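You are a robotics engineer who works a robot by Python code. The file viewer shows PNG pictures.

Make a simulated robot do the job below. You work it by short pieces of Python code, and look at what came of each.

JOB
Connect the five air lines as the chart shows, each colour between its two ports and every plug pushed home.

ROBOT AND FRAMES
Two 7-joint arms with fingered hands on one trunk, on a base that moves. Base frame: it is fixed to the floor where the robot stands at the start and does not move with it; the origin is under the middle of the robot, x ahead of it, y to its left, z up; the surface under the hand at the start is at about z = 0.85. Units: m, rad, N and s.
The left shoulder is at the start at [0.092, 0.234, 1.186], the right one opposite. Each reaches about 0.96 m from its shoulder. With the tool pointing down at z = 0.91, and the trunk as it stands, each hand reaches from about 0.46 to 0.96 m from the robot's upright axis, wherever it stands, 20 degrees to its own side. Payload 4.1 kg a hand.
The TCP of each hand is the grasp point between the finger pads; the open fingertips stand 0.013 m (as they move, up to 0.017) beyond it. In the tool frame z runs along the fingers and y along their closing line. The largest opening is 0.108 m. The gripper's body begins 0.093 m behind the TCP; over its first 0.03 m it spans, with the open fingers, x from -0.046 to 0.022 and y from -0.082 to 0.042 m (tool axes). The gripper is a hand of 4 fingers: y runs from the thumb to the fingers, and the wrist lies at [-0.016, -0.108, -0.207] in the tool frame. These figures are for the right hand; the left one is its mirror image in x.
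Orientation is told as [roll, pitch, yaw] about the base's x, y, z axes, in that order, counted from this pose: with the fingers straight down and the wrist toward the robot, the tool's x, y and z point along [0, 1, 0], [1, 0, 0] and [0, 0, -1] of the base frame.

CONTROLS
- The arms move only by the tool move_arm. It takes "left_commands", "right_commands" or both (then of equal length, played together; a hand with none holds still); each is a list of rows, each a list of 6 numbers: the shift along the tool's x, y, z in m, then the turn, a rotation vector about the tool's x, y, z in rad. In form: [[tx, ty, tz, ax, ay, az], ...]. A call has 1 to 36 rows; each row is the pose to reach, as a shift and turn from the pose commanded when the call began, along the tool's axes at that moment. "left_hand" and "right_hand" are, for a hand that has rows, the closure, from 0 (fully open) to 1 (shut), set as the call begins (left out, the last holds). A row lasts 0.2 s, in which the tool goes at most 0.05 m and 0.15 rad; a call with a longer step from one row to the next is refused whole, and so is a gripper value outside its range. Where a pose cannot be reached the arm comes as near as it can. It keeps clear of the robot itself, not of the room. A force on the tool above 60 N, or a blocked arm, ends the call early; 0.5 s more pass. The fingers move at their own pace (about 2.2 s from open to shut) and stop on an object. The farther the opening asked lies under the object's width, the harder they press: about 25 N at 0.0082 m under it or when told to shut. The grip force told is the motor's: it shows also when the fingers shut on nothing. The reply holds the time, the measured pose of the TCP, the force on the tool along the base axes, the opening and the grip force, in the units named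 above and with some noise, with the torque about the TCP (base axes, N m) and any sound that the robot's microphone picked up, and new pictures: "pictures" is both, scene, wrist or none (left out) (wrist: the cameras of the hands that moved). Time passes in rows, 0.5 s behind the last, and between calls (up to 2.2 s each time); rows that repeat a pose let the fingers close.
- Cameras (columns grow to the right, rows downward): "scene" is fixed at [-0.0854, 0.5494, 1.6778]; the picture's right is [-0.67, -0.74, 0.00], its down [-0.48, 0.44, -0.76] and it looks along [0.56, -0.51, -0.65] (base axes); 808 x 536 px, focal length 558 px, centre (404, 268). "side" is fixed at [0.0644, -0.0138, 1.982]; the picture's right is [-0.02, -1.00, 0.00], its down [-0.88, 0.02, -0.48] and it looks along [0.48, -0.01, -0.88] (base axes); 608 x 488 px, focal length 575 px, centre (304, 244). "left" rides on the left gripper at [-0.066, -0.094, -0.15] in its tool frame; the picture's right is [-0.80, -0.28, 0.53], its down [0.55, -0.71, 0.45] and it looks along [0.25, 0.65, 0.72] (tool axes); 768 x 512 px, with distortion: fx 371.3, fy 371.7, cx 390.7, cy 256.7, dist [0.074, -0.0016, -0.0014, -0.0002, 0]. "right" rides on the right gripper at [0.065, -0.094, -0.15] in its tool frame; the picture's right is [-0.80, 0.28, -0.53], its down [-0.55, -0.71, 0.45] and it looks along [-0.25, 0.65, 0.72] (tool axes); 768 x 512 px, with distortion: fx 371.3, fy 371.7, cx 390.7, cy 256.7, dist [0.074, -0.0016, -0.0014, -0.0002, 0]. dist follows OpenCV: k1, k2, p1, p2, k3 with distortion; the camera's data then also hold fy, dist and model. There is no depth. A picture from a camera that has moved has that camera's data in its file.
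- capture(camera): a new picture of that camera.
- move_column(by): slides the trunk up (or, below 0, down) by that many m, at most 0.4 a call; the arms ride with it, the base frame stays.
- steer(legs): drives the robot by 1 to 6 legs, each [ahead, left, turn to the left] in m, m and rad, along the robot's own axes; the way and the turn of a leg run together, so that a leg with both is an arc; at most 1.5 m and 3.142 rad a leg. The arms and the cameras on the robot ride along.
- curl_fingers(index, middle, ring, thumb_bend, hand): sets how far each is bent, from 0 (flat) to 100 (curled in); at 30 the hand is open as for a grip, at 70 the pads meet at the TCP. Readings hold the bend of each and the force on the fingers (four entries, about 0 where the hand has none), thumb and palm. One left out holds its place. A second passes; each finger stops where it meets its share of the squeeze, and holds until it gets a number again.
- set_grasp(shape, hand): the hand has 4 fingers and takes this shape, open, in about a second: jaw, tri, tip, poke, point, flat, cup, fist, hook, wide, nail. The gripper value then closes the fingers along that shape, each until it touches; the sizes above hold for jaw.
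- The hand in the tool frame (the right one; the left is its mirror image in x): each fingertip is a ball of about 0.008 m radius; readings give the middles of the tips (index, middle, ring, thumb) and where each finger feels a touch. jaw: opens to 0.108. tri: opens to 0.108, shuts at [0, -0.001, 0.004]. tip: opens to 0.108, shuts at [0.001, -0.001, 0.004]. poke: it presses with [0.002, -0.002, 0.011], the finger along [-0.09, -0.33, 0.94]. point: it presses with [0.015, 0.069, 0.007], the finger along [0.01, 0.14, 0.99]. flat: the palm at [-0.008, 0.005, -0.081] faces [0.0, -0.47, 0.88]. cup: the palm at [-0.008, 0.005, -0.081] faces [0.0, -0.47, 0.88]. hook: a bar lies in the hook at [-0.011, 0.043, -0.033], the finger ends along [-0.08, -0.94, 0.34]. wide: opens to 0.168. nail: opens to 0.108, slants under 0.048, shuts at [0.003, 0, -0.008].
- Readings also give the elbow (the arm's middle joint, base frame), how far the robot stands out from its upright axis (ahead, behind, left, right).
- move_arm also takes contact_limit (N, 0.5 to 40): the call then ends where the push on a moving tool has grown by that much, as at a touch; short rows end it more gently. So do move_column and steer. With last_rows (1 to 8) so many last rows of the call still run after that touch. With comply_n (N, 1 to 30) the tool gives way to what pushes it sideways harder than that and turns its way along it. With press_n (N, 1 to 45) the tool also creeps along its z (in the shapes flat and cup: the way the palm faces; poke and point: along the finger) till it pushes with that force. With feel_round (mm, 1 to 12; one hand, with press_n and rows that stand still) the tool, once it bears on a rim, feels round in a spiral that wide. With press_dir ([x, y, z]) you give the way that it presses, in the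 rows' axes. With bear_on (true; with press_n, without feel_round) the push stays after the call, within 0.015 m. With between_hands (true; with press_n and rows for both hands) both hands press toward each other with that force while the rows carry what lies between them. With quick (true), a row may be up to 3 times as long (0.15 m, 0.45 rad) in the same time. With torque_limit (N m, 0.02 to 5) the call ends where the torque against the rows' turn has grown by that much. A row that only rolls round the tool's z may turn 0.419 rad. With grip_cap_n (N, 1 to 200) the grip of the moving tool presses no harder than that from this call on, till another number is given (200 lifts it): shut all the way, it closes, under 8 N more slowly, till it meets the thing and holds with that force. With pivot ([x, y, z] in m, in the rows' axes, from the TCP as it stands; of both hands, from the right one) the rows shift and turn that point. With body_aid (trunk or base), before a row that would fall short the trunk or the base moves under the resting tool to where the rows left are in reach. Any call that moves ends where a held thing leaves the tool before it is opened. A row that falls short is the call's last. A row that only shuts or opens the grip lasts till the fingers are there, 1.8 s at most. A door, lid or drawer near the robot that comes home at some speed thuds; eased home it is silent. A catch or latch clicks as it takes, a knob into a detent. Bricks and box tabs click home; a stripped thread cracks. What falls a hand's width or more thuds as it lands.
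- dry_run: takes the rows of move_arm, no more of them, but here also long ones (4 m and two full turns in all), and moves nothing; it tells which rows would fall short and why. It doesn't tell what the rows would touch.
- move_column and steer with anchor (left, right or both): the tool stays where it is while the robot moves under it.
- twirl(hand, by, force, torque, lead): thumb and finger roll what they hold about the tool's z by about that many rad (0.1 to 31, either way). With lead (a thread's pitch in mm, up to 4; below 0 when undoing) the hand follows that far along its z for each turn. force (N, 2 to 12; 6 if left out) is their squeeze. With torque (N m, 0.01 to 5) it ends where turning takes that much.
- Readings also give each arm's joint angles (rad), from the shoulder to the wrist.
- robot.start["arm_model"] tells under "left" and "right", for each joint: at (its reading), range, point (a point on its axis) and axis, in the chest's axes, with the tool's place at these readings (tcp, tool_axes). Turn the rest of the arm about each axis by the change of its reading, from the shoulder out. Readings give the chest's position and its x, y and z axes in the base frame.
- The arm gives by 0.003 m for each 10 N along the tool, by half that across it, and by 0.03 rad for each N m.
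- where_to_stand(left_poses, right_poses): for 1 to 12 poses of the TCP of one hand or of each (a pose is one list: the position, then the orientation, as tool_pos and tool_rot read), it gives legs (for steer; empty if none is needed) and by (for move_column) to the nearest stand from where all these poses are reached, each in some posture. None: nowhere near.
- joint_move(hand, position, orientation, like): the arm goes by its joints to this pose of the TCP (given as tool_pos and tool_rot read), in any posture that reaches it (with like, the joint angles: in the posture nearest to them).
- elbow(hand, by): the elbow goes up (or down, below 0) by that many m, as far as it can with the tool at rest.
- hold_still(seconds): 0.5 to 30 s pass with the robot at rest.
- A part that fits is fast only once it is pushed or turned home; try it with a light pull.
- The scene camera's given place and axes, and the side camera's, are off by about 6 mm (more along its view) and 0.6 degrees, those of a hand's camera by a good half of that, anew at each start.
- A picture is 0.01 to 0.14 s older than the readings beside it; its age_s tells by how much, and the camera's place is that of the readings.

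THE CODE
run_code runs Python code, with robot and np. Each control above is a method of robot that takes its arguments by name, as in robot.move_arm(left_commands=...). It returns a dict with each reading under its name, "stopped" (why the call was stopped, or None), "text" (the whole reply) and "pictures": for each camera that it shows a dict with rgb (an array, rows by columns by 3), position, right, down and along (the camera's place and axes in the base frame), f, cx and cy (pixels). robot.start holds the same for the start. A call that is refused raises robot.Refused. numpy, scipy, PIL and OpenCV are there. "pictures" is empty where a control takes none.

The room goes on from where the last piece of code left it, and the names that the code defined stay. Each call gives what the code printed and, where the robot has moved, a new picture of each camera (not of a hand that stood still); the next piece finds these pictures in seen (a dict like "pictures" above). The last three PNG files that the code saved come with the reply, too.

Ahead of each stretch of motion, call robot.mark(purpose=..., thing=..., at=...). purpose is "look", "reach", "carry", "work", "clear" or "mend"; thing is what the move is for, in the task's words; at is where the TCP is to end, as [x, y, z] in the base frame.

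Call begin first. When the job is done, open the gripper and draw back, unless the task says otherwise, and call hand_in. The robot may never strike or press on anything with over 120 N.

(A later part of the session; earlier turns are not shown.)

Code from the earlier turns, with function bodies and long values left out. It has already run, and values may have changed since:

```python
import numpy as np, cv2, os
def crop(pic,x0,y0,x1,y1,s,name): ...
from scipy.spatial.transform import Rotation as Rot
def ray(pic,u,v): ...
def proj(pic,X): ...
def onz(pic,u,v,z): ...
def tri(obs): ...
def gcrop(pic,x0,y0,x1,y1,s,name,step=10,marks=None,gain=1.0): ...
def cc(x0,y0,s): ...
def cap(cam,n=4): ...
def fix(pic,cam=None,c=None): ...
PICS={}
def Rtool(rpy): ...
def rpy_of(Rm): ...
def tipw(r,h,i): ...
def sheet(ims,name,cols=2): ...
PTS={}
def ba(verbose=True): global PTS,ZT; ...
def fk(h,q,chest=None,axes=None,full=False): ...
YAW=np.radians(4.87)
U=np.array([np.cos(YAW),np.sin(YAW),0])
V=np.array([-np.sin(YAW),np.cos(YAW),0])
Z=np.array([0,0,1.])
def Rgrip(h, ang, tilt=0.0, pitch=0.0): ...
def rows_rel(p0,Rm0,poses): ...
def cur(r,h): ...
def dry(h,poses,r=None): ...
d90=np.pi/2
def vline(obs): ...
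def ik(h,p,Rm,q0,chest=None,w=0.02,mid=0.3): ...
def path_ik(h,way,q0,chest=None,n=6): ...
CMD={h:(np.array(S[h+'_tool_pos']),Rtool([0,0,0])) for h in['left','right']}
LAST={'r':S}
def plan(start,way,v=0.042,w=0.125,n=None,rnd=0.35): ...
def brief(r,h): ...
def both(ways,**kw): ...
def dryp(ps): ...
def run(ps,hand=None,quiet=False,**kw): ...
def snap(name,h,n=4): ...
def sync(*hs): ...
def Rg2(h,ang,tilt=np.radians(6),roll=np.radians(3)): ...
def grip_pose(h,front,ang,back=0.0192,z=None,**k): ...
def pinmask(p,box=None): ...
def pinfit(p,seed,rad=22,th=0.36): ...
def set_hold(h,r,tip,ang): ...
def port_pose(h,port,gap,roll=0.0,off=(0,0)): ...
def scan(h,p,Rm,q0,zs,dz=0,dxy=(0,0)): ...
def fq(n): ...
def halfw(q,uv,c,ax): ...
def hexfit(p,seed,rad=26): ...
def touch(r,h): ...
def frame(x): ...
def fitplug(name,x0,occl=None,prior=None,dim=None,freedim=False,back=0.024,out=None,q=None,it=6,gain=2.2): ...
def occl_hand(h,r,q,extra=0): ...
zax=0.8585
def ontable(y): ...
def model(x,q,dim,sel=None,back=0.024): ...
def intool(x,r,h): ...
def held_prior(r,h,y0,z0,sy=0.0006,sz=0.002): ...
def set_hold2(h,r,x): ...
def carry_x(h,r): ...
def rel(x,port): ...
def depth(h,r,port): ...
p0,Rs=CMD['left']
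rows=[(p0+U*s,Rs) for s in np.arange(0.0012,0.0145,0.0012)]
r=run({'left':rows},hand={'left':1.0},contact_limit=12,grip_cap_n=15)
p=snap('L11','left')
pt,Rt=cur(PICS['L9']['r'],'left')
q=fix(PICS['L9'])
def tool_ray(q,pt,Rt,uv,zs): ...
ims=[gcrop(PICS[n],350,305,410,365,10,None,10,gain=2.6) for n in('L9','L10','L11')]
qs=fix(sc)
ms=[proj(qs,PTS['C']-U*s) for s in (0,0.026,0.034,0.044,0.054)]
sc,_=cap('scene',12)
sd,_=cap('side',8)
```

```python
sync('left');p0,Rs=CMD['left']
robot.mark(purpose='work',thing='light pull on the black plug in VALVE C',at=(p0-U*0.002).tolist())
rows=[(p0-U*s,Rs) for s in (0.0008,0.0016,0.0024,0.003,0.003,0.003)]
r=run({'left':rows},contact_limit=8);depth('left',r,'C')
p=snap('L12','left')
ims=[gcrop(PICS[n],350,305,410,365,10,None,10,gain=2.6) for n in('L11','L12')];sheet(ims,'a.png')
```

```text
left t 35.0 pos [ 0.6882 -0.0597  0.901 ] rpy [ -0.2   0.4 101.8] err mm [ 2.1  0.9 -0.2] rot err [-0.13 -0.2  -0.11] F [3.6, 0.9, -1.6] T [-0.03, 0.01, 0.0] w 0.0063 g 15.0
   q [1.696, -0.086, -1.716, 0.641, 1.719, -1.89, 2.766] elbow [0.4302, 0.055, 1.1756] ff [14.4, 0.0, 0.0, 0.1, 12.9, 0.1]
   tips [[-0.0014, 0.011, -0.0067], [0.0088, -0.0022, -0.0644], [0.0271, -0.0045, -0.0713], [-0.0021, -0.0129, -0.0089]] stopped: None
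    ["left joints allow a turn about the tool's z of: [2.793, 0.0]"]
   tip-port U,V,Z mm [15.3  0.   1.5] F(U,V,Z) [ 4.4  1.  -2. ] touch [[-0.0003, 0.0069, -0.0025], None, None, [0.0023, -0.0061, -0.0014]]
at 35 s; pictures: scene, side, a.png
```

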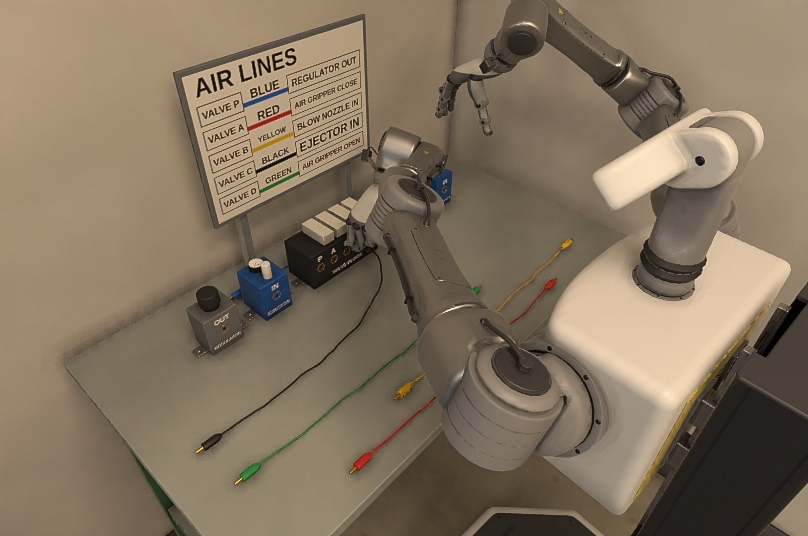

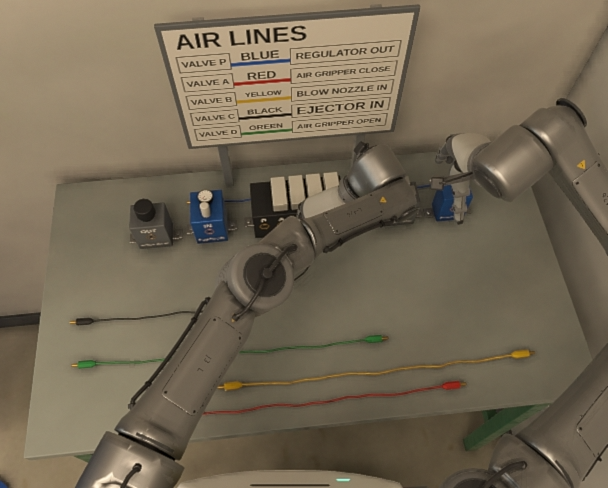

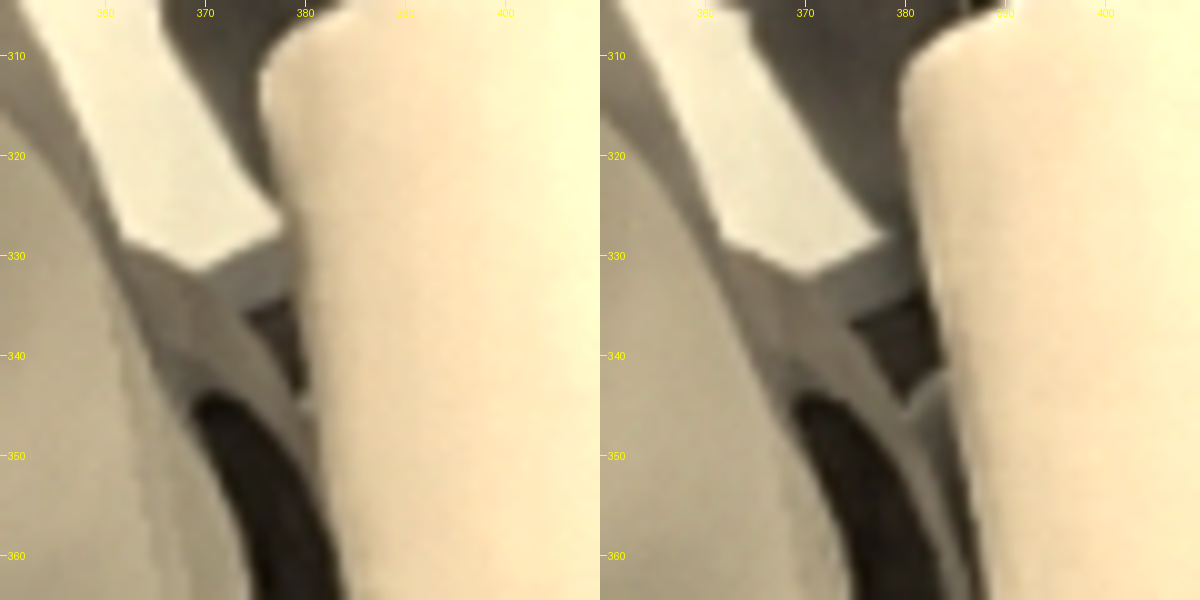

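```python
sync('left');p0,Rs=CMD['left']
p1=p0-U*0.10+Z*0.06+V*0.02
robot.mark(purpose='clear',thing='black air line plug in VALVE C',at=p1.tolist())
R1=Rot.from_rotvec(-Z*0.25).as_matrix()@Rs
pa=p0+U*0.0015
rows=[(pa,Rs)]*3+plan((pa,Rs),[(pa+Z*0.025-U*0.008,Rs),(p1,R1)],v=0.025)
r=run({'left':rows},hand={'left':0.76})
p=snap('L13','left');q=fix(p);c=proj(q,PTS['C'])
gcrop(p,c[0]-110,c[1]-70,c[0]+70,c[1]+70,7,'a.png',10,gain=2.5,marks=[proj(q,PTS['C']-U*s) for s in (0,0.026,0.034)])
```

```text
left t 37.5 pos [ 0.5848 -0.0483  0.9614] rpy [-0.4  0.2 87.5] err mm [-2.1 -0.   0.4] rot err [ 0.22 -0.18  0.  ] F [0.0, -0.1, 1.4] T [0.01, -0.03, 0.0] w 0.0268 g 0.1
   q [2.011, 0.225, -1.838, 1.532, 1.974, -1.649, 3.026] elbow [0.4364, 0.1284, 1.3278] ff [0.0, 0.1, 0.1, 0.0, 0.1, 0.1]
   tips [[-0.0011, 0.0204, -0.0084], [0.009, -0.0038, -0.0507], [0.0272, -0.0079, -0.0596], [0.0005, -0.0212, -0.0086]] stopped: None
    ["left joints allow a turn about the tool's z of: [5.934, -0.349]"]
at 38 s; pictures: scene, left, side, a.png
```

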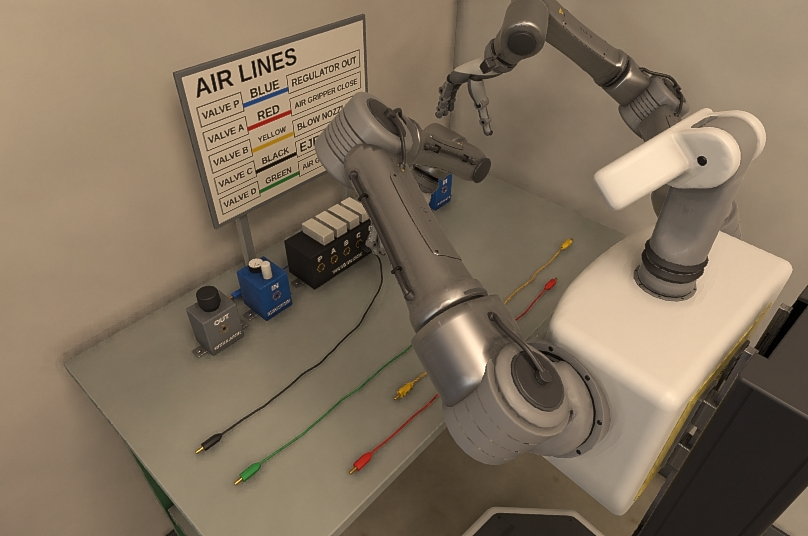

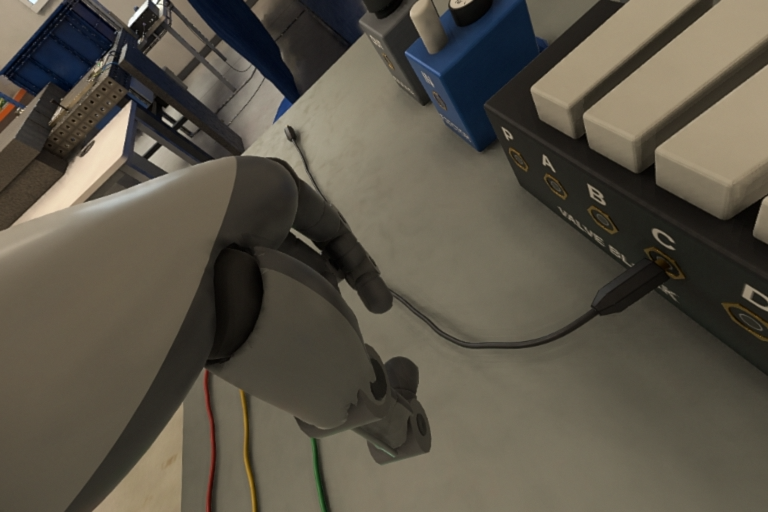

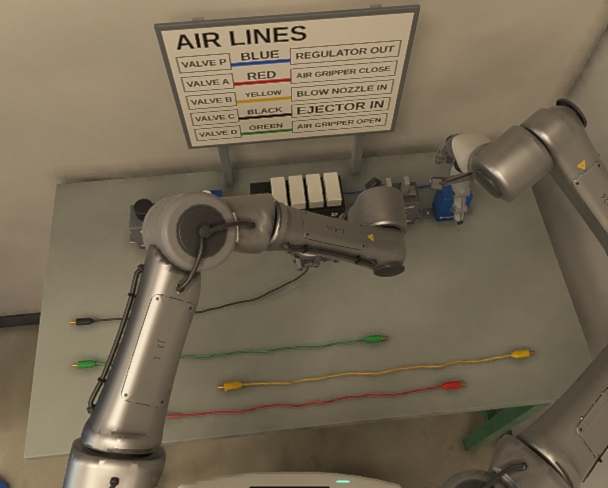

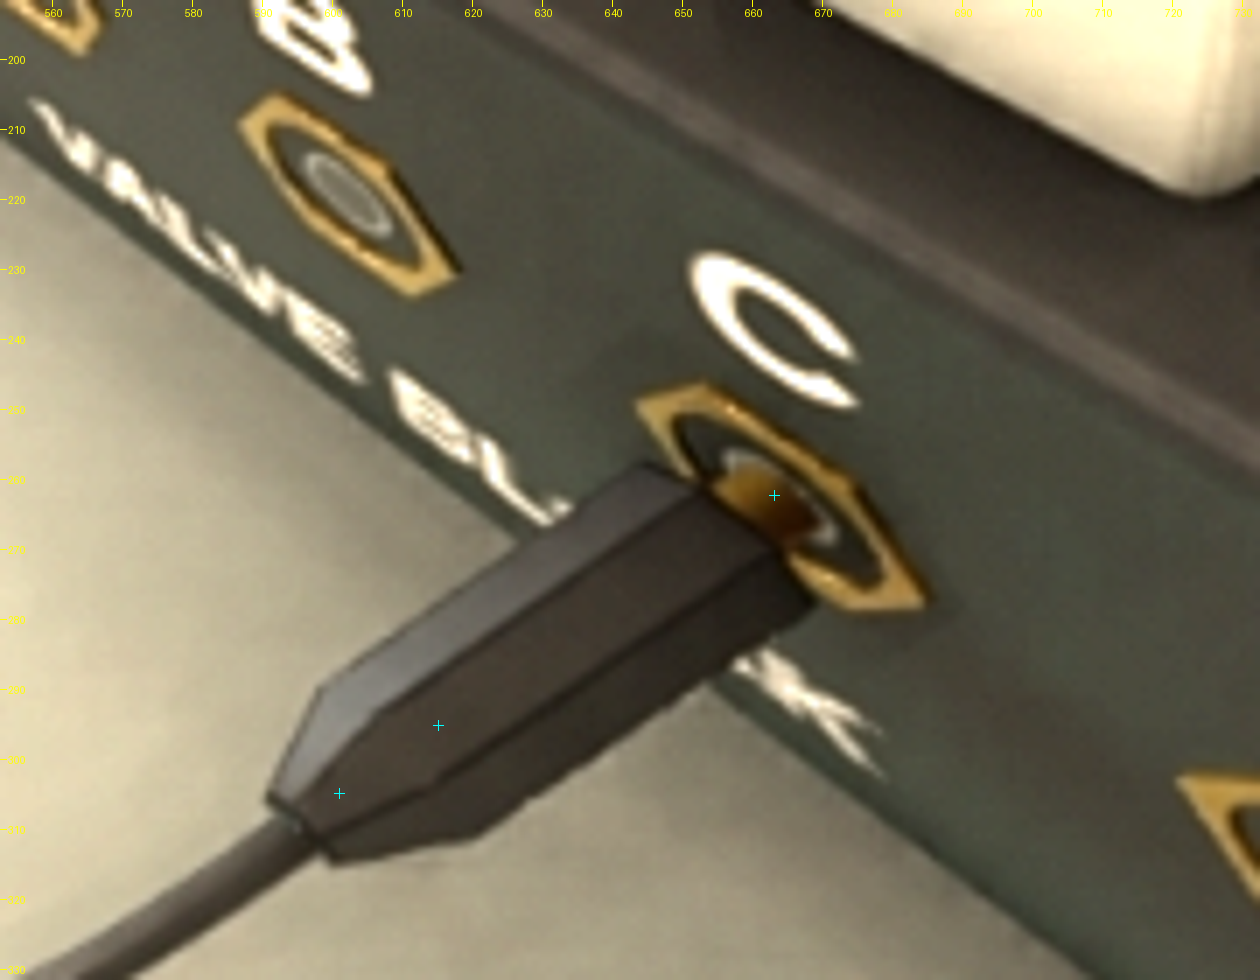

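```python
for n in 'PAB':
    pr=proj(q,PTS[n]);c=hexfit(PICS['L13'],pr);print(n,pr,c)
sync('left')
Rg=Rgrip('left',YAW-np.radians(3),0.0)
pg=PTS['C']-U*0.0325-Rg@np.array([-0.002,-0.001,-0.0085]);pg[2]=0.9027-0.0085
robot.mark(purpose='reach',thing='black air line plug in VALVE C',at=pg.tolist())
ps=both({'left':[(pg+Z*0.03-U*0.005,Rg),(pg,Rg)]},v=0.02)
print(dryp({'left':ps['left']+[(pg+U*0.008,Rg)]}).split('\n')[0])
r=run(ps)
p=snap('L14','left');q=fix(p)
gcrop(p,320,240,500,400,6,'a.png',20,gain=2.2,marks=[proj(q,tipw(r,'left',i)) for i in (0,3)]+[proj(q,PTS['C']-U*s) for s in (0.03,0.038)])
```

```text
P [517.7936 158.3076] [514.0751 152.4871]
A [554.7018 185.2777] [555.0726 185.7576]
B [601.4401 218.8643] [602.0293 219.2321]
every row is in reach
left t 39.6 pos [ 0.6711 -0.0612  0.895 ] rpy [ 0.2 -0.1 91.8] err mm [-0.  -0.9  0.8] rot err [ 0.11  0.23 -0.08] F [0.1, 0.8, -0.8] T [0.05, 0.03, 0.02] w 0.0268 g 0.1
   q [1.798, 0.009, -1.887, 0.96, 1.861, -1.721, 2.782] elbow [0.4431, 0.0786, 1.2186] ff [0.1, 0.0, 0.0, 0.0, 0.0, 0.0]
   tips [[-0.0011, 0.0204, -0.0084], [0.009, -0.0038, -0.0507], [0.0272, -0.0079, -0.0596], [0.0005, -0.0212, -0.0086]] stopped: None
    ["left joints allow a turn about the tool's z of: [4.014, -0.349]"]
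at 40 s; pictures: scene, left, side, a.png
```

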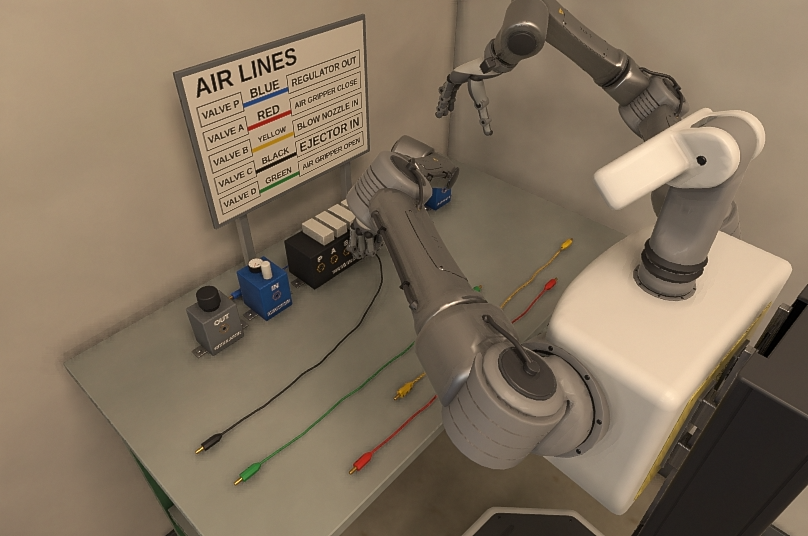

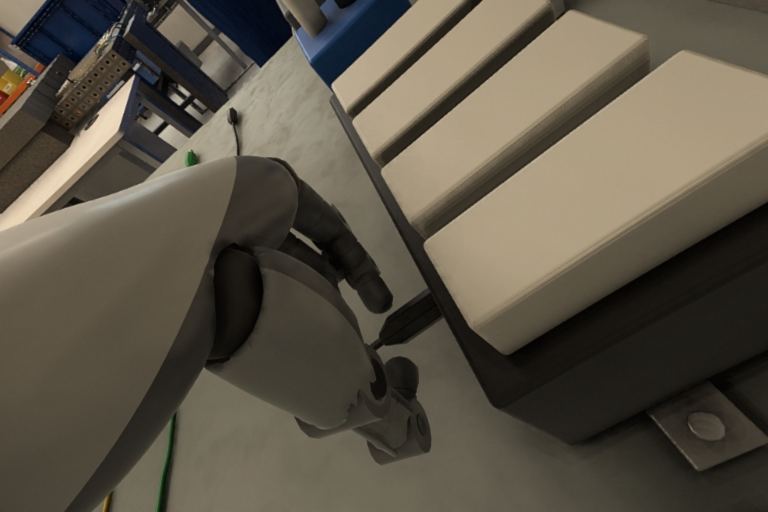

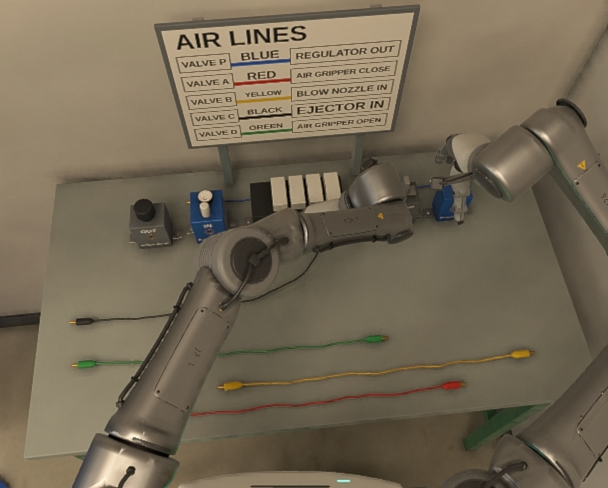

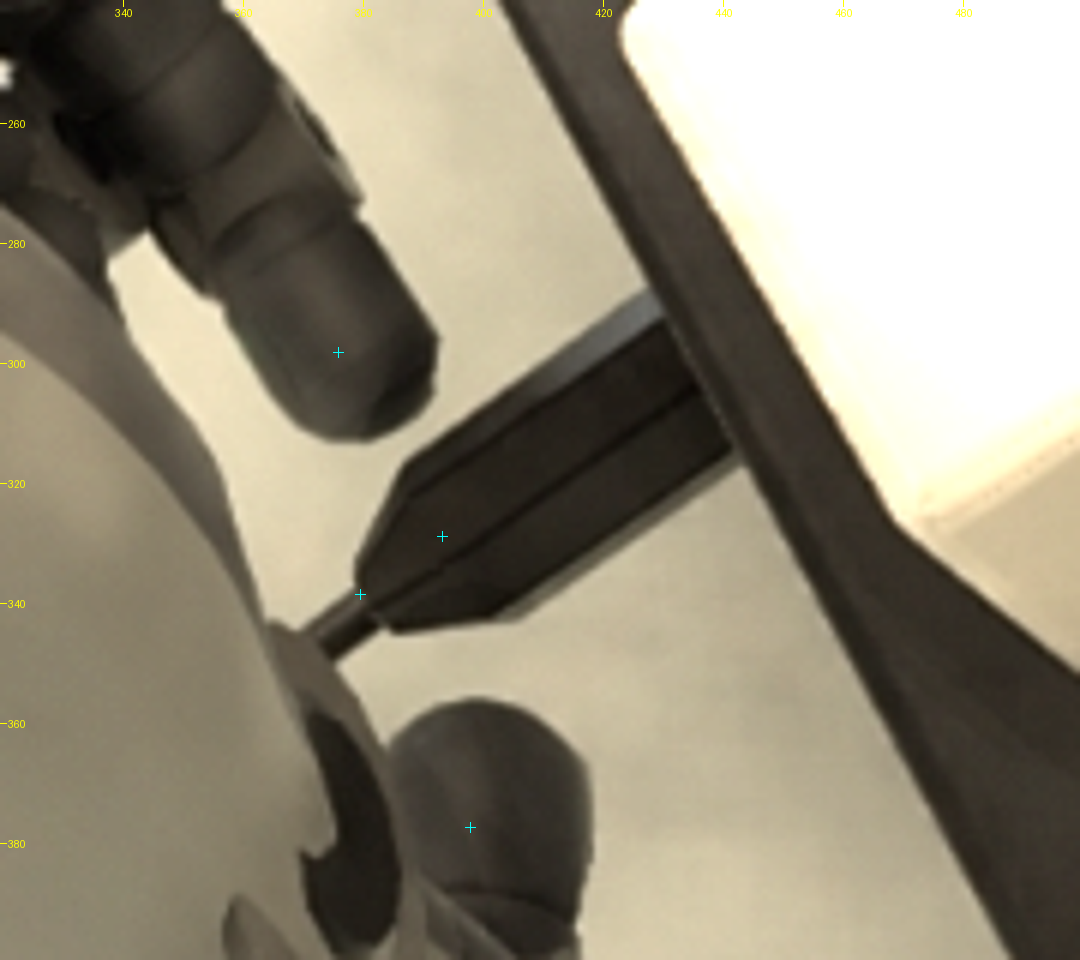

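```python
sync('left');p0,Rs=CMD['left']
robot.mark(purpose='work',thing='black air line plug home into VALVE C',at=(p0+U*0.005).tolist())
r=run({'left':[(p0,Rs)]*3},hand={'left':1.0},grip_cap_n=20);print(touch(r,'left'))
snap('L15','left')
r=run({'left':[(p0+U*s,Rs) for s in np.arange(0.0012,0.0145,0.0012)]},contact_limit=25)
print(touch(r,'left'),(np.array(r['left_tool_pos'])-p0)@U)
snap('L16','left')
sheet([gcrop(PICS[n],350,260,460,380,7,None,10,gain=2.4) for n in('L15','L16')],'a.png')
```

```text
left t 41.7 pos [ 0.6679 -0.0612  0.8923] rpy [ 0.5  0.1 91.9] err mm [-3.2  0.  -2.7] rot err [-0.18  0.22  0.11] F [-6.8, 0.7, 0.3] T [-0.05, -0.05, 0.08] w 0.0068 g 20.2
   q [1.796, 0.007, -1.887, 0.963, 1.864, -1.719, 2.787] elbow [0.4425, 0.0784, 1.2188] ff [15.4, 0.0, 0.1, 0.1, 15.6, 0.0]
   tips [[-0.0048, 0.0114, -0.0078], [0.0094, -0.004, -0.0624], [0.0268, -0.0057, -0.0699], [-0.0019, -0.0096, -0.0097]] stopped: None
    ["left joints allow a turn about the tool's z of: [4.014, -0.349]"]
[[-0.0058, 0.0074, -0.01], None, None, [-0.0047, -0.0036, -0.0112]]
left t 44.6 pos [ 0.6736 -0.0612  0.891 ] rpy [ 0.5  0.  91.6] err mm [0. 0. 0.] rot err [-0.12  0.23 -0.23] F [-29.6, -2.2, -0.1] T [0.02, -0.3, 0.05] w 0.0063 g 20.1
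   q [1.765, -0.014, -1.862, 0.888, 1.819, -1.745, 2.738] elbow [0.4425, 0.0737, 1.204] ff [19.5, 0.1, 0.0, 0.0, 21.5, 0.0]
   tips [[-0.0045, 0.0112, -0.0086], [0.0082, -0.0023, -0.0637], [0.027, -0.0042, -0.071], [-0.0015, -0.0104, -0.0096]] stopped: None
    ["left joints allow a turn about the tool's z of: [3.84, -0.175]", 'heard: snap']
[[-0.0061, 0.0079, -0.01], None, None, [-0.0042, -0.005, -0.011]] 0.0024909747095208873
at 45 s; pictures: scene, left, side, a.png
```

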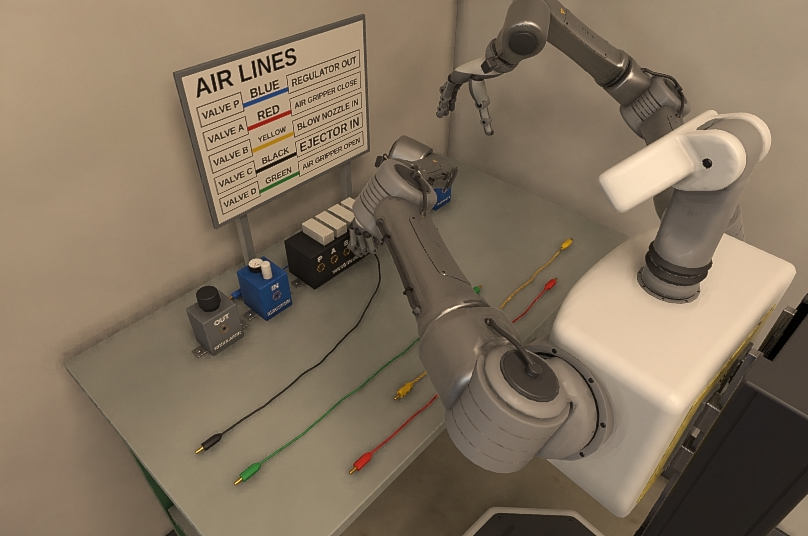

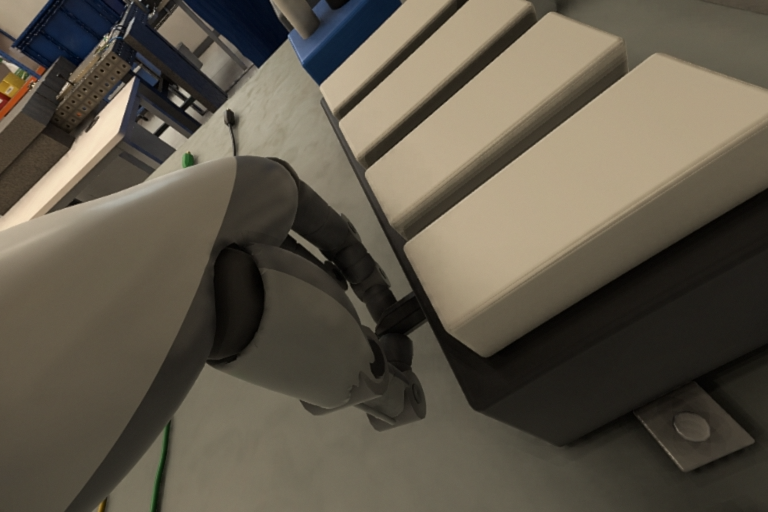

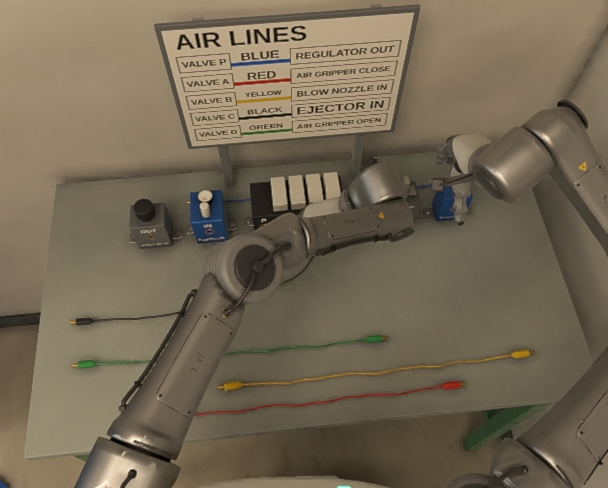

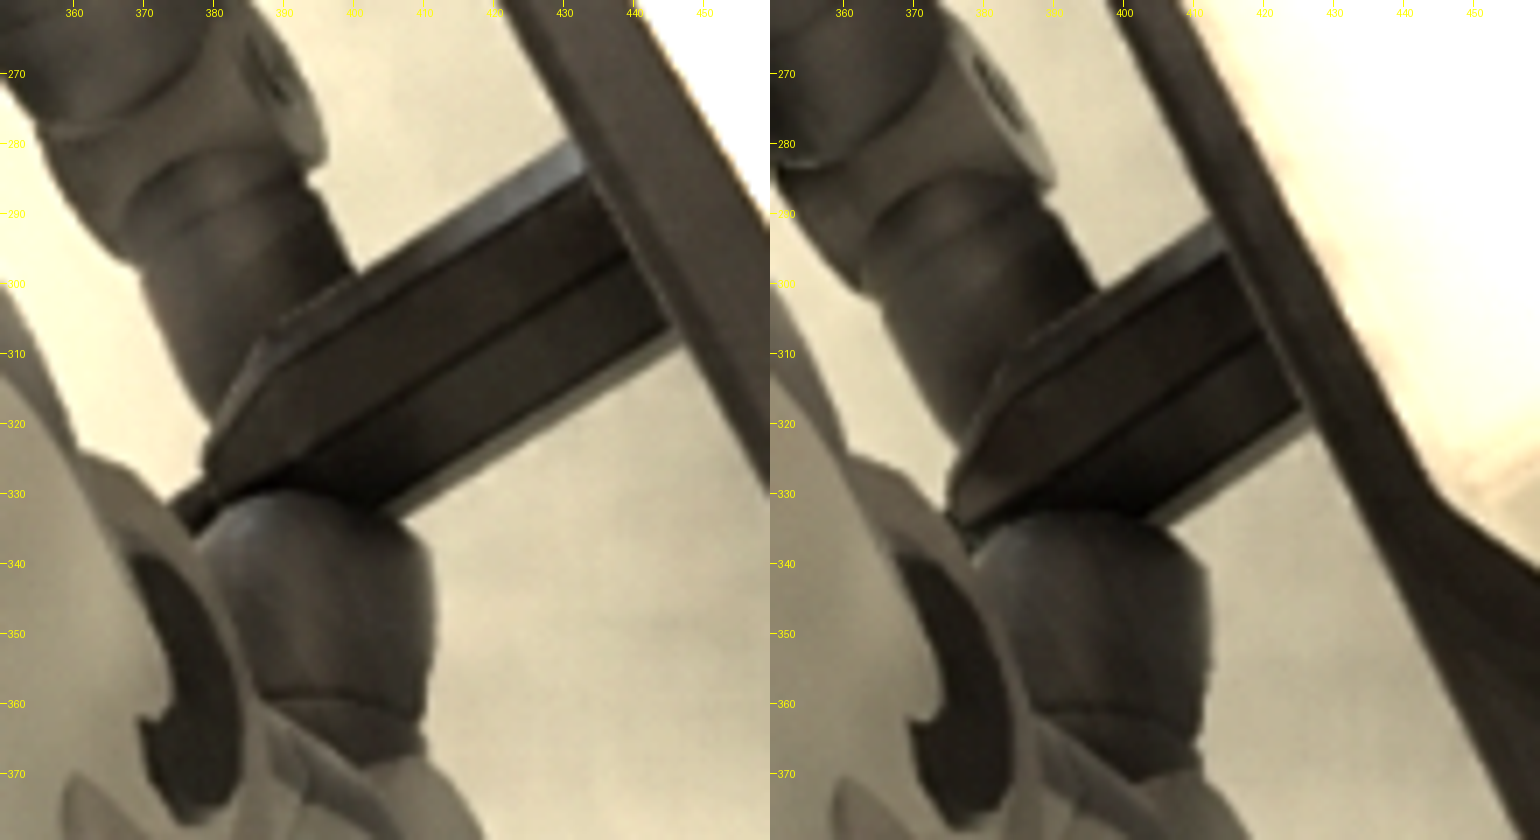

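```python
CMD['left']=(p0+U*0.0144,Rs)
p1=p0-U*0.09+Z*0.075+V*0.03
robot.mark(purpose='clear',thing='black air line plug in VALVE C',at=p1.tolist())
r=run({'left':[(p0+U*0.008,Rs),(p0+U*0.003,Rs)]})
pa=p0+U*0.002;R1=Rot.from_rotvec(-Z*0.12).as_matrix()@Rs
rows=[(pa,Rs)]*2+plan((pa,Rs),[(pa+Z*0.03-U*0.008,Rs),(p1,R1)],v=0.028)
r=run({'left':rows},hand={'left':0.76})
p=snap('L17','left');q=fix(p);c=proj(q,PTS['C'])
gcrop(p,c[0]-110,c[1]-70,c[0]+70,c[1]+70,7,'a.png',10,gain=2.5,marks=[proj(q,PTS['C']-U*s) for s in (0,0.026,0.034)])
```

```text
left t 45.5 pos [ 0.6727 -0.0614  0.891 ] rpy [ 0.2  0.  91.8] err mm [-1.4 -0.5 -4. ] rot err [-0.11 -0.    0.  ] F [-2.3, -2.7, 0.0] T [0.01, -0.01, -0.01] w 0.0058 g 19.7
   q [1.778, 0.014, -1.854, 0.958, 1.824, -1.74, 2.784] elbow [0.4445, 0.0821, 1.2147] ff [13.5, 0.0, 0.0, 0.0, 15.8, 0.1]
   tips [[-0.0047, 0.0096, -0.0081], [0.0082, -0.0023, -0.0637], [0.027, -0.0042, -0.071], [-0.002, -0.009, -0.01]] stopped: None
    ["left joints allow a turn about the tool's z of: [4.014, -0.349]"]
left t 47.8 pos [ 0.5776 -0.0375  0.9702] rpy [ 0.1 -0.1 85.3] err mm [-1.3  1.4  0.2] rot err [-0.07 -0.11  0.34] F [0.2, 0.1, -0.2] T [0.0, -0.01, 0.03] w 0.0264 g 0.1
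   q [2.061, 0.255, -1.873, 1.599, 1.997, -1.607, 2.997] elbow [0.4314, 0.1337, 1.3461] ff [0.0, 0.0, 0.2, 0.1, 0.1, 0.1]
   tips [[-0.0008, 0.0209, -0.0067], [0.0088, -0.0039, -0.0507], [0.0275, -0.0082, -0.0601], [0.0, -0.0221, -0.0083]] stopped: None
    ["left joints allow a turn about the tool's z of: [5.934, -0.349]"]
at 48 s; pictures: scene, left, side, a.png
```

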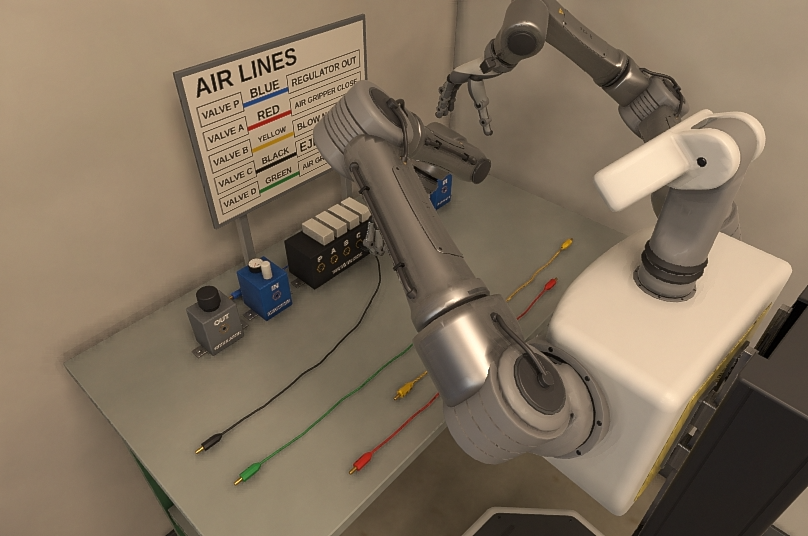

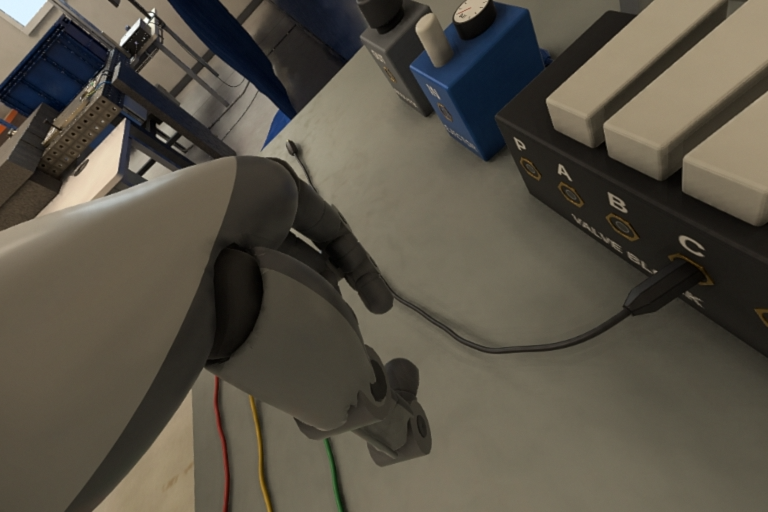

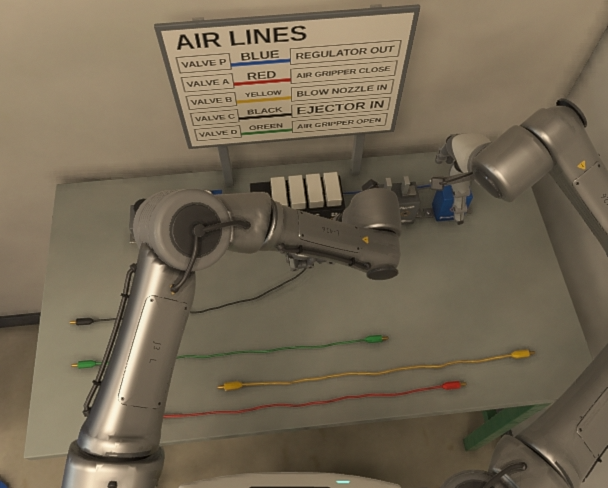

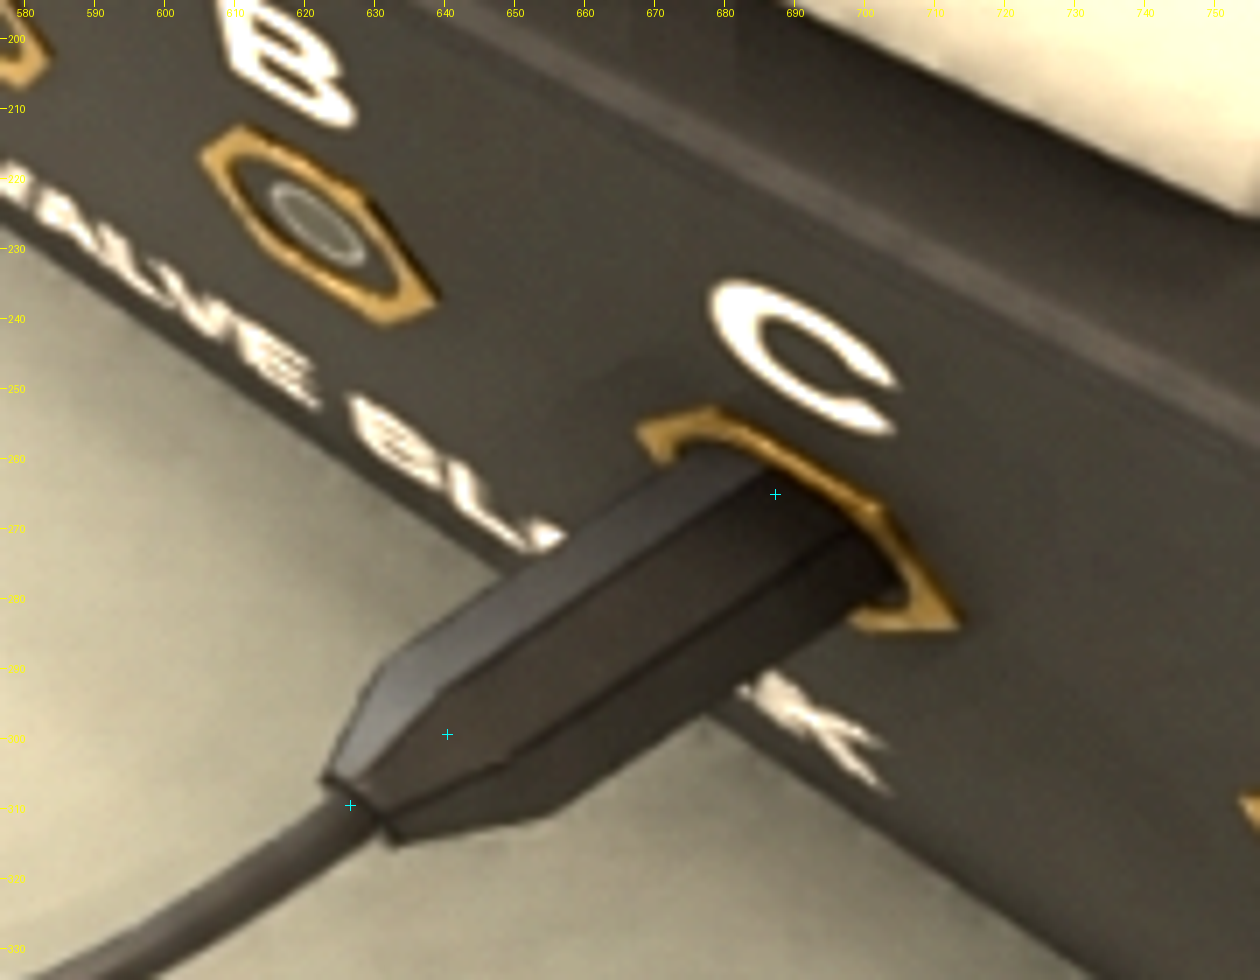

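```python
sd,_=cap('side',5);sc,_=cap('scene',5);qs=fix(sd);qc=fix(sc)
sheet([gcrop(sd,55,300,115,340,12,None,10,gain=1.4),gcrop(sc,185,420,245,460,12,None,10,gain=1.4)],'a.png')
def plug_side(pic,seed):
    c,d,l0,l1,_=pinfit(pic,seed,rad=8,th=0.3);return onz(fix(pic),*c,0.8585)
print(plug_side(sd,(73,322)),plug_side(sc,(199,450)))
qL=np.array(r['left_joint angles'])
A_=(np.array([0.50,0.22,1.06]),Rgrip('left',np.radians(-20),0.0))
o=path_ik('left',[A_],qL)[-1];qa=o[0];print('A',o)
for tgt,ang_ in [(np.array([0.505,0.42,1.03]),YAW+d90),(np.array([0.505,0.42,0.95]),YAW+d90)]:
  for seed in [[1.6,0.9,-1.7,1.6,-1.6,1.5,0.6],[1.3,1.0,-1.2,1.6,-1.9,1.8,0.6]]:
    qb,e=ik('left',tgt,Rgrip('left',ang_,0.0),seed);print('B',qb.round(2),round(e,4),fk('left',qb,full=True)[2][3])
    for q0 in (qa,qL):
        tr=np.array([fk('left',q0+(qb-q0)*s)[0] for s in np.linspace(0,1,9)]);print(tr.round(2).tolist())
```

```text
[0.5016 0.449  0.8585] [0.5029 0.4483 0.8585]
A (array([ 2.2361,  1.0252, -2.0264,  2.4108,  1.6962, -1.5393,  2.8081]), np.float64(0.00026763511265662286), array([0.336 , 0.3988, 1.4408]))
B [ 1.68  1.35 -1.86  1.39 -0.97  1.91  0.35] 0.0002 [0.309  0.5299 1.2998]
[[0.5, 0.22, 1.06], [0.59, 0.13, 1.08], [0.65, 0.06, 1.13], [0.66, 0.03, 1.18], [0.64, 0.04, 1.19], [0.61, 0.08, 1.16], [0.59, 0.16, 1.1], [0.55, 0.28, 1.05], [0.5, 0.42, 1.03]]
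[[0.57, -0.04, 0.97], [0.69, -0.09, 1.01], [0.76, -0.12, 1.08], [0.77, -0.12, 1.15], [0.75, -0.08, 1.18], [0.7, -0.0, 1.16], [0.65, 0.11, 1.1], [0.58, 0.26, 1.05], [0.5, 0.42, 1.03]]
B [ 1.53  1.35 -1.62  1.38 -1.04  1.99  0.41] 0.0002 [0.3085 0.5391 1.2722]
[[0.5, 0.22, 1.06], [0.59, 0.12, 1.08], [0.64, 0.04, 1.14], [0.65, 0.01, 1.2], [0.63, 0.02, 1.21], [0.6, 0.07, 1.18], [0.58, 0.15, 1.11], [0.55, 0.28, 1.05], [0.5, 0.42, 1.03]]
[[0.57, -0.04, 0.97], [0.68, -0.1, 1.0], [0.75, -0.14, 1.09], [0.76, -0.14, 1.16], [0.73, -0.09, 1.2], [0.68, -0.02, 1.17], [0.63, 0.1, 1.11], [0.58, 0.25, 1.05], [0.5, 0.42, 1.03]]
B [ 1.52  1.31 -1.82  1.39 -1.02  1.79  0.35] 0.0001 [0.3214 0.5327 1.2599]
[[0.5, 0.22, 1.06], [0.59, 0.13, 1.07], [0.65, 0.06, 1.11], [0.66, 0.03, 1.15], [0.65, 0.04, 1.15], [0.63, 0.08, 1.11], [0.6, 0.16, 1.05], [0.56, 0.28, 0.98], [0.5, 0.42, 0.95]]
[[0.57, -0.04, 0.97], [0.68, -0.09, 0.99], [0.75, -0.12, 1.05], [0.77, -0.11, 1.11], [0.75, -0.07, 1.13], [0.71, -0.0, 1.1], [0.65, 0.11, 1.04], [0.59, 0.25, 0.97], [0.5, 0.42, 0.95]]
B [ 1.36  1.31 -1.56  1.38 -1.12  1.88  0.4 ] 0.0001 [0.3166 0.5422 1.2294]
[[0.5, 0.22, 1.06], [0.59, 0.12, 1.07], [0.64, 0.04, 1.12], [0.65, 0.01, 1.17], [0.64, 0.02, 1.17], [0.61, 0.07, 1.13], [0.59, 0.15, 1.06], [0.55, 0.28, 0.99], [0.5, 0.42, 0.95]]
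[[0.57, -0.04, 0.97], [0.68, -0.1, 0.99], [0.75, -0.14, 1.06], [0.76, -0.13, 1.13], [0.74, -0.09, 1.15], [0.69, -0.02, 1.12], [0.64, 0.1, 1.05], [0.58, 0.25, 0.98], [0.5, 0.42, 0.95]]
at 48 s; pictures: a.png
```

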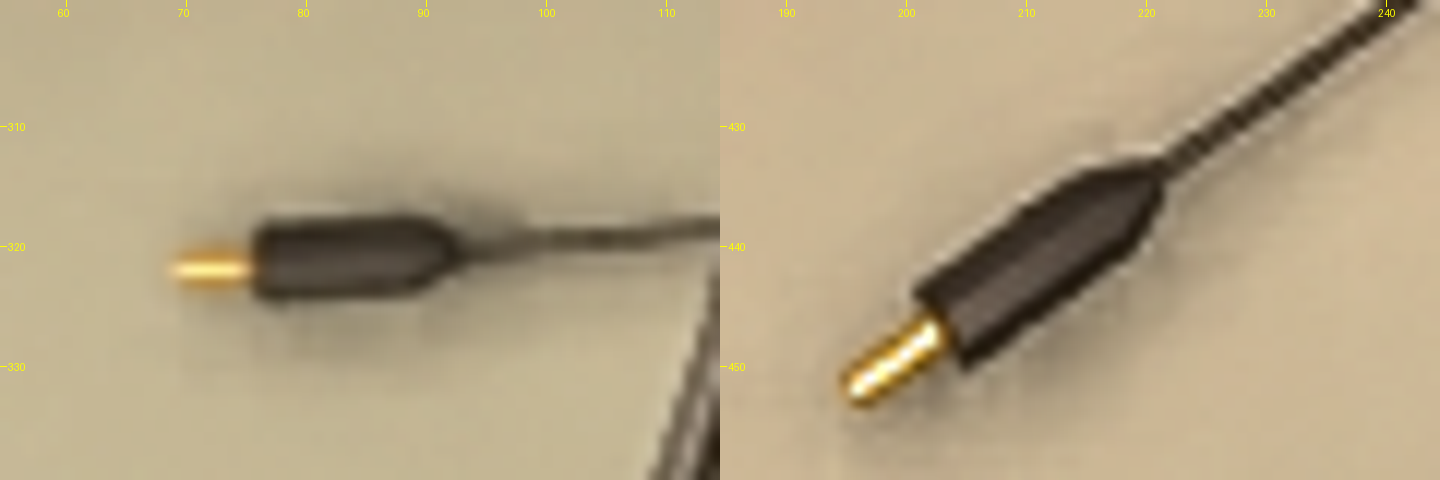

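```python
frL=np.array([0.5027,0.4418,0.8585]);angL=np.radians(93.5)
av=np.array([np.cos(angL),np.sin(angL),0])
pB=frL-av*0.0215;pB[2]=0.93;RB=Rgrip('left',angL,0.0)
qb,e=ik('left',pB,RB,[1.6,0.9,-1.7,1.6,-1.6,1.5,0.6]);print(qb,e)
qA=qa+(qb-qa)*0.22
pA,RA=fk('left',qA);U_,_,Vt=np.linalg.svd(RA);RA=U_@Vt;print(pA,np.degrees(rpy_of(RA)))
sync('left')
ps=both({'left':[(pA,RA)]});print(len(ps['left']),dryp(ps))
robot.mark(purpose='reach',thing='black air line, left plug',at=pB.tolist())
r=run(ps)
q0=np.array(r['left_joint angles'])
tr=[fk('left',q0+(qb-q0)*s,full=True) for s in np.linspace(0,1,11)]
a0=tr[0][0];d=(pB-a0)/np.linalg.norm(pB-a0)
for p_,R_,pts in tr: print(p_.round(2),round(np.linalg.norm((p_-a0)-d*np.clip((p_-a0)@d,0,None)),2),'wrist',pts[6].round(2),'elbow',pts[3].round(2))
```

```text
[ 1.4812  1.2929 -1.8103  1.3892 -1.0469  1.7616  0.3261] 0.0001120234993130529
[0.6363 0.0767 1.098 ] [-26.4282   4.8731  17.3772]
12 every row is in reach
left fingertips at the last pose, as now bent (base frame): [[0.657, 0.085, 1.101], [0.628, 0.106, 1.138], [0.618, 0.124, 1.138], [0.616, 0.074, 1.106]]
left t 51.3 pos [0.636  0.0764 1.0959] rpy [-26.4   4.9  17. ] err mm [-0.3 -0.3 -2.1] rot err [ 0.07  0.02 -0.42] F [-0.8, -0.9, -0.6] T [-0.01, 0.0, 0.02] w 0.0266 g 0.0
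   q [2.059, 1.1, -1.958, 2.204, 1.087, -0.829, 2.258] elbow [0.3491, 0.4337, 1.3932] ff [0.0, 0.0, 0.0, 0.0, 0.0, 0.1]
   tips [[-0.0008, 0.0209, -0.0067], [0.0088, -0.0039, -0.0507], [0.0275, -0.0082, -0.0601], [0.0, -0.0221, -0.0083]] stopped: None
    ["left joints allow a turn about the tool's z of: [6.283, -2.094]"]
[0.63 0.08 1.1 ] 0.0 wrist [0.54 0.14 1.24] elbow [0.35 0.44 1.39]
[0.65 0.05 1.13] 0.04 wrist [0.57 0.15 1.25] elbow [0.35 0.45 1.38]
[0.66 0.04 1.15] 0.07 wrist [0.58 0.15 1.26] elbow [0.35 0.46 1.36]
[0.66 0.04 1.15] 0.07 wrist [0.59 0.17 1.25] elbow [0.35 0.47 1.35]
[0.65 0.05 1.14] 0.05 wrist [0.6  0.18 1.25] elbow [0.35 0.48 1.33]
[0.63 0.07 1.11] 0.01 wrist [0.6  0.21 1.23] elbow [0.35 0.49 1.32]
[0.61 0.12 1.07] 0.01 wrist [0.6  0.24 1.2 ] elbow [0.35 0.5  1.3 ]
[0.59 0.17 1.02] 0.03 wrist [0.6  0.27 1.18] elbow [0.34 0.51 1.29]
[0.57 0.25 0.98] 0.03 wrist [0.59 0.31 1.15] elbow [0.34 0.51 1.28]
[0.54 0.33 0.95] 0.03 wrist [0.59 0.36 1.12] elbow [0.33 0.52 1.26]
[0.5  0.42 0.93] 0.0 wrist [0.58 0.41 1.09] elbow [0.32 0.53 1.25]
at 51 s; pictures: scene, left, side
```

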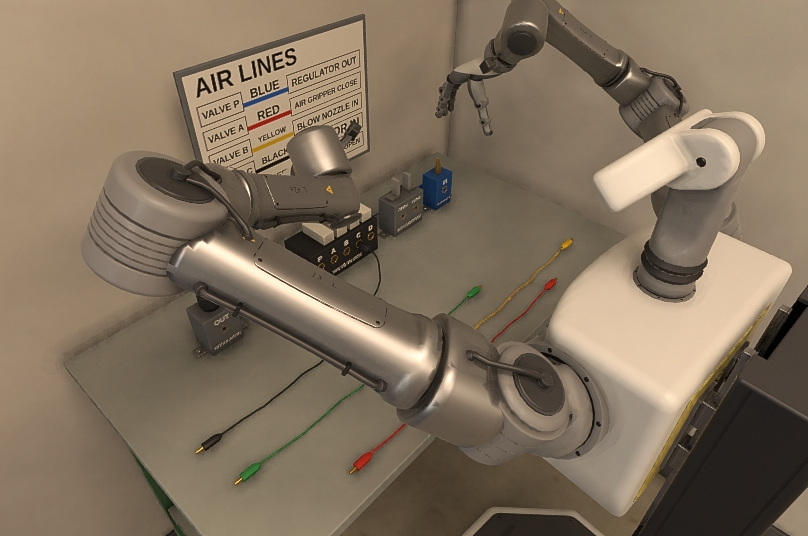

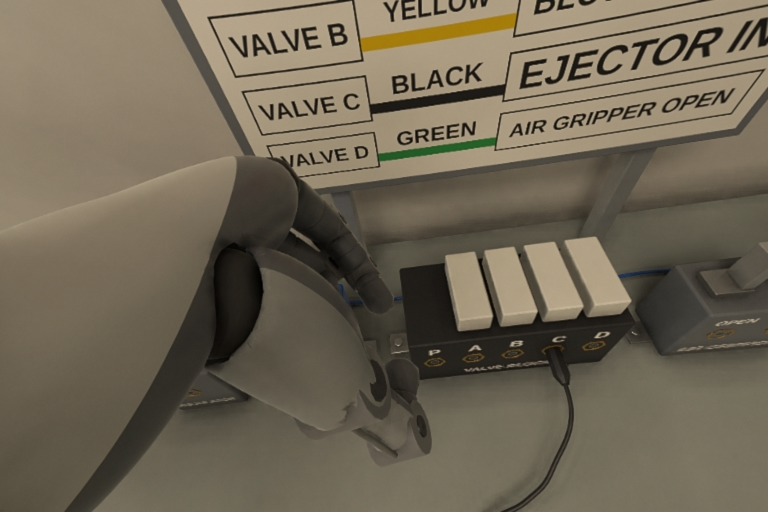

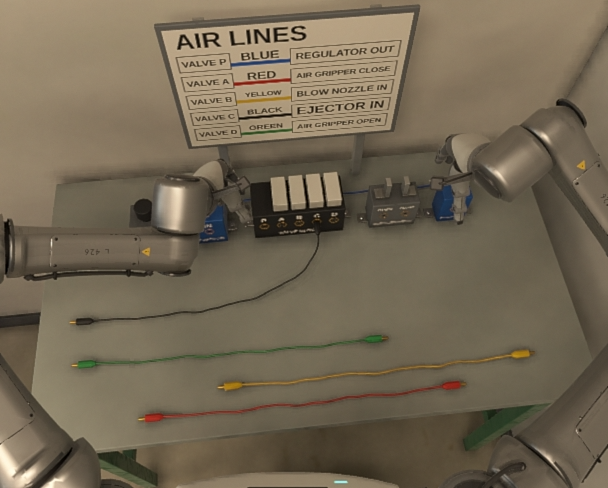

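```python
snap('L18','left')
pB[2]=0.90
qb,e=ik('left',pB,RB,qb)
r=robot.joint_move(hand='left',position=pB.tolist(),orientation=rpy_of(RB).tolist(),like=qb.tolist());LAST['r']=r;CMD['left']=(pB,RB);brief(r,'left')
def locate(name,h,front,ang,occ=True,gain=2.2,z=None):
    z=z or zax
    p=PICS[name];q=fix(p);x0=np.r_[front[0],front[1],z,ang,0,0]
    c,d,l0,l1,_=pinfit(p,proj(q,x0[:3]+frame(x0)[1]*0.007),rad=26)
    c2=onz(q,*c,z);e=onz(q,*(c+d*8),z)-c2;a_=np.arctan2(e[1],e[0])
    if np.cos(a_-ang)<0: a_+=np.pi
    x0[3]=ang+np.arctan2(np.sin(a_-ang),np.cos(a_-ang))
    x0[:3]=c2-frame(x0)[1]*0.007
    x,im,_=fitplug(name,x0,occl=occl_hand(h,p['r'],q) if occ else None,prior=lambda y:[(y[2]-z)/0.0001,y[4]/0.003,y[5]/0.1],gain=gain)
    print('in tool',intool(x,p['r'],h)[:2]);return x,im
p=snap('L19','left');x,im=locate('L19','left',frL,angL);im.save('a.png')
```

```text
left t 54.7 pos [0.5038 0.4211 0.8999] rpy [   0.2   -0.3 -176.5] err mm [-0.2  0.8 -0.1] rot err [-0.19  0.33  0.03] F [0.7, -0.3, -0.2] T [0.0, 0.02, 0.0] w 0.0266 g 0.1
   q [1.433, 1.281, -1.81, 1.389, -1.059, 1.714, 0.321] elbow [0.3238, 0.5339, 1.2387] ff [0.1, 0.0, 0.0, 0.1, 0.0, 0.0]
   tips [[-0.0008, 0.0209, -0.0067], [0.0088, -0.0039, -0.0507], [0.0275, -0.0082, -0.0601], [0.0, -0.0221, -0.0083]] stopped: None
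L19 front [0.5053 0.4425 0.8585] yaw/pitch/roll [92.7 -0.  -1.2] sd [0.1 0.1 0.1] [0.3 0.2 1.1] n 100 rms 0.38 
in tool (array([-0.0214, -0.0031,  0.0413]), array([-0.9999, -0.0143, -0.003 ]))
at 55 s; pictures: scene, left, side, a.png
```

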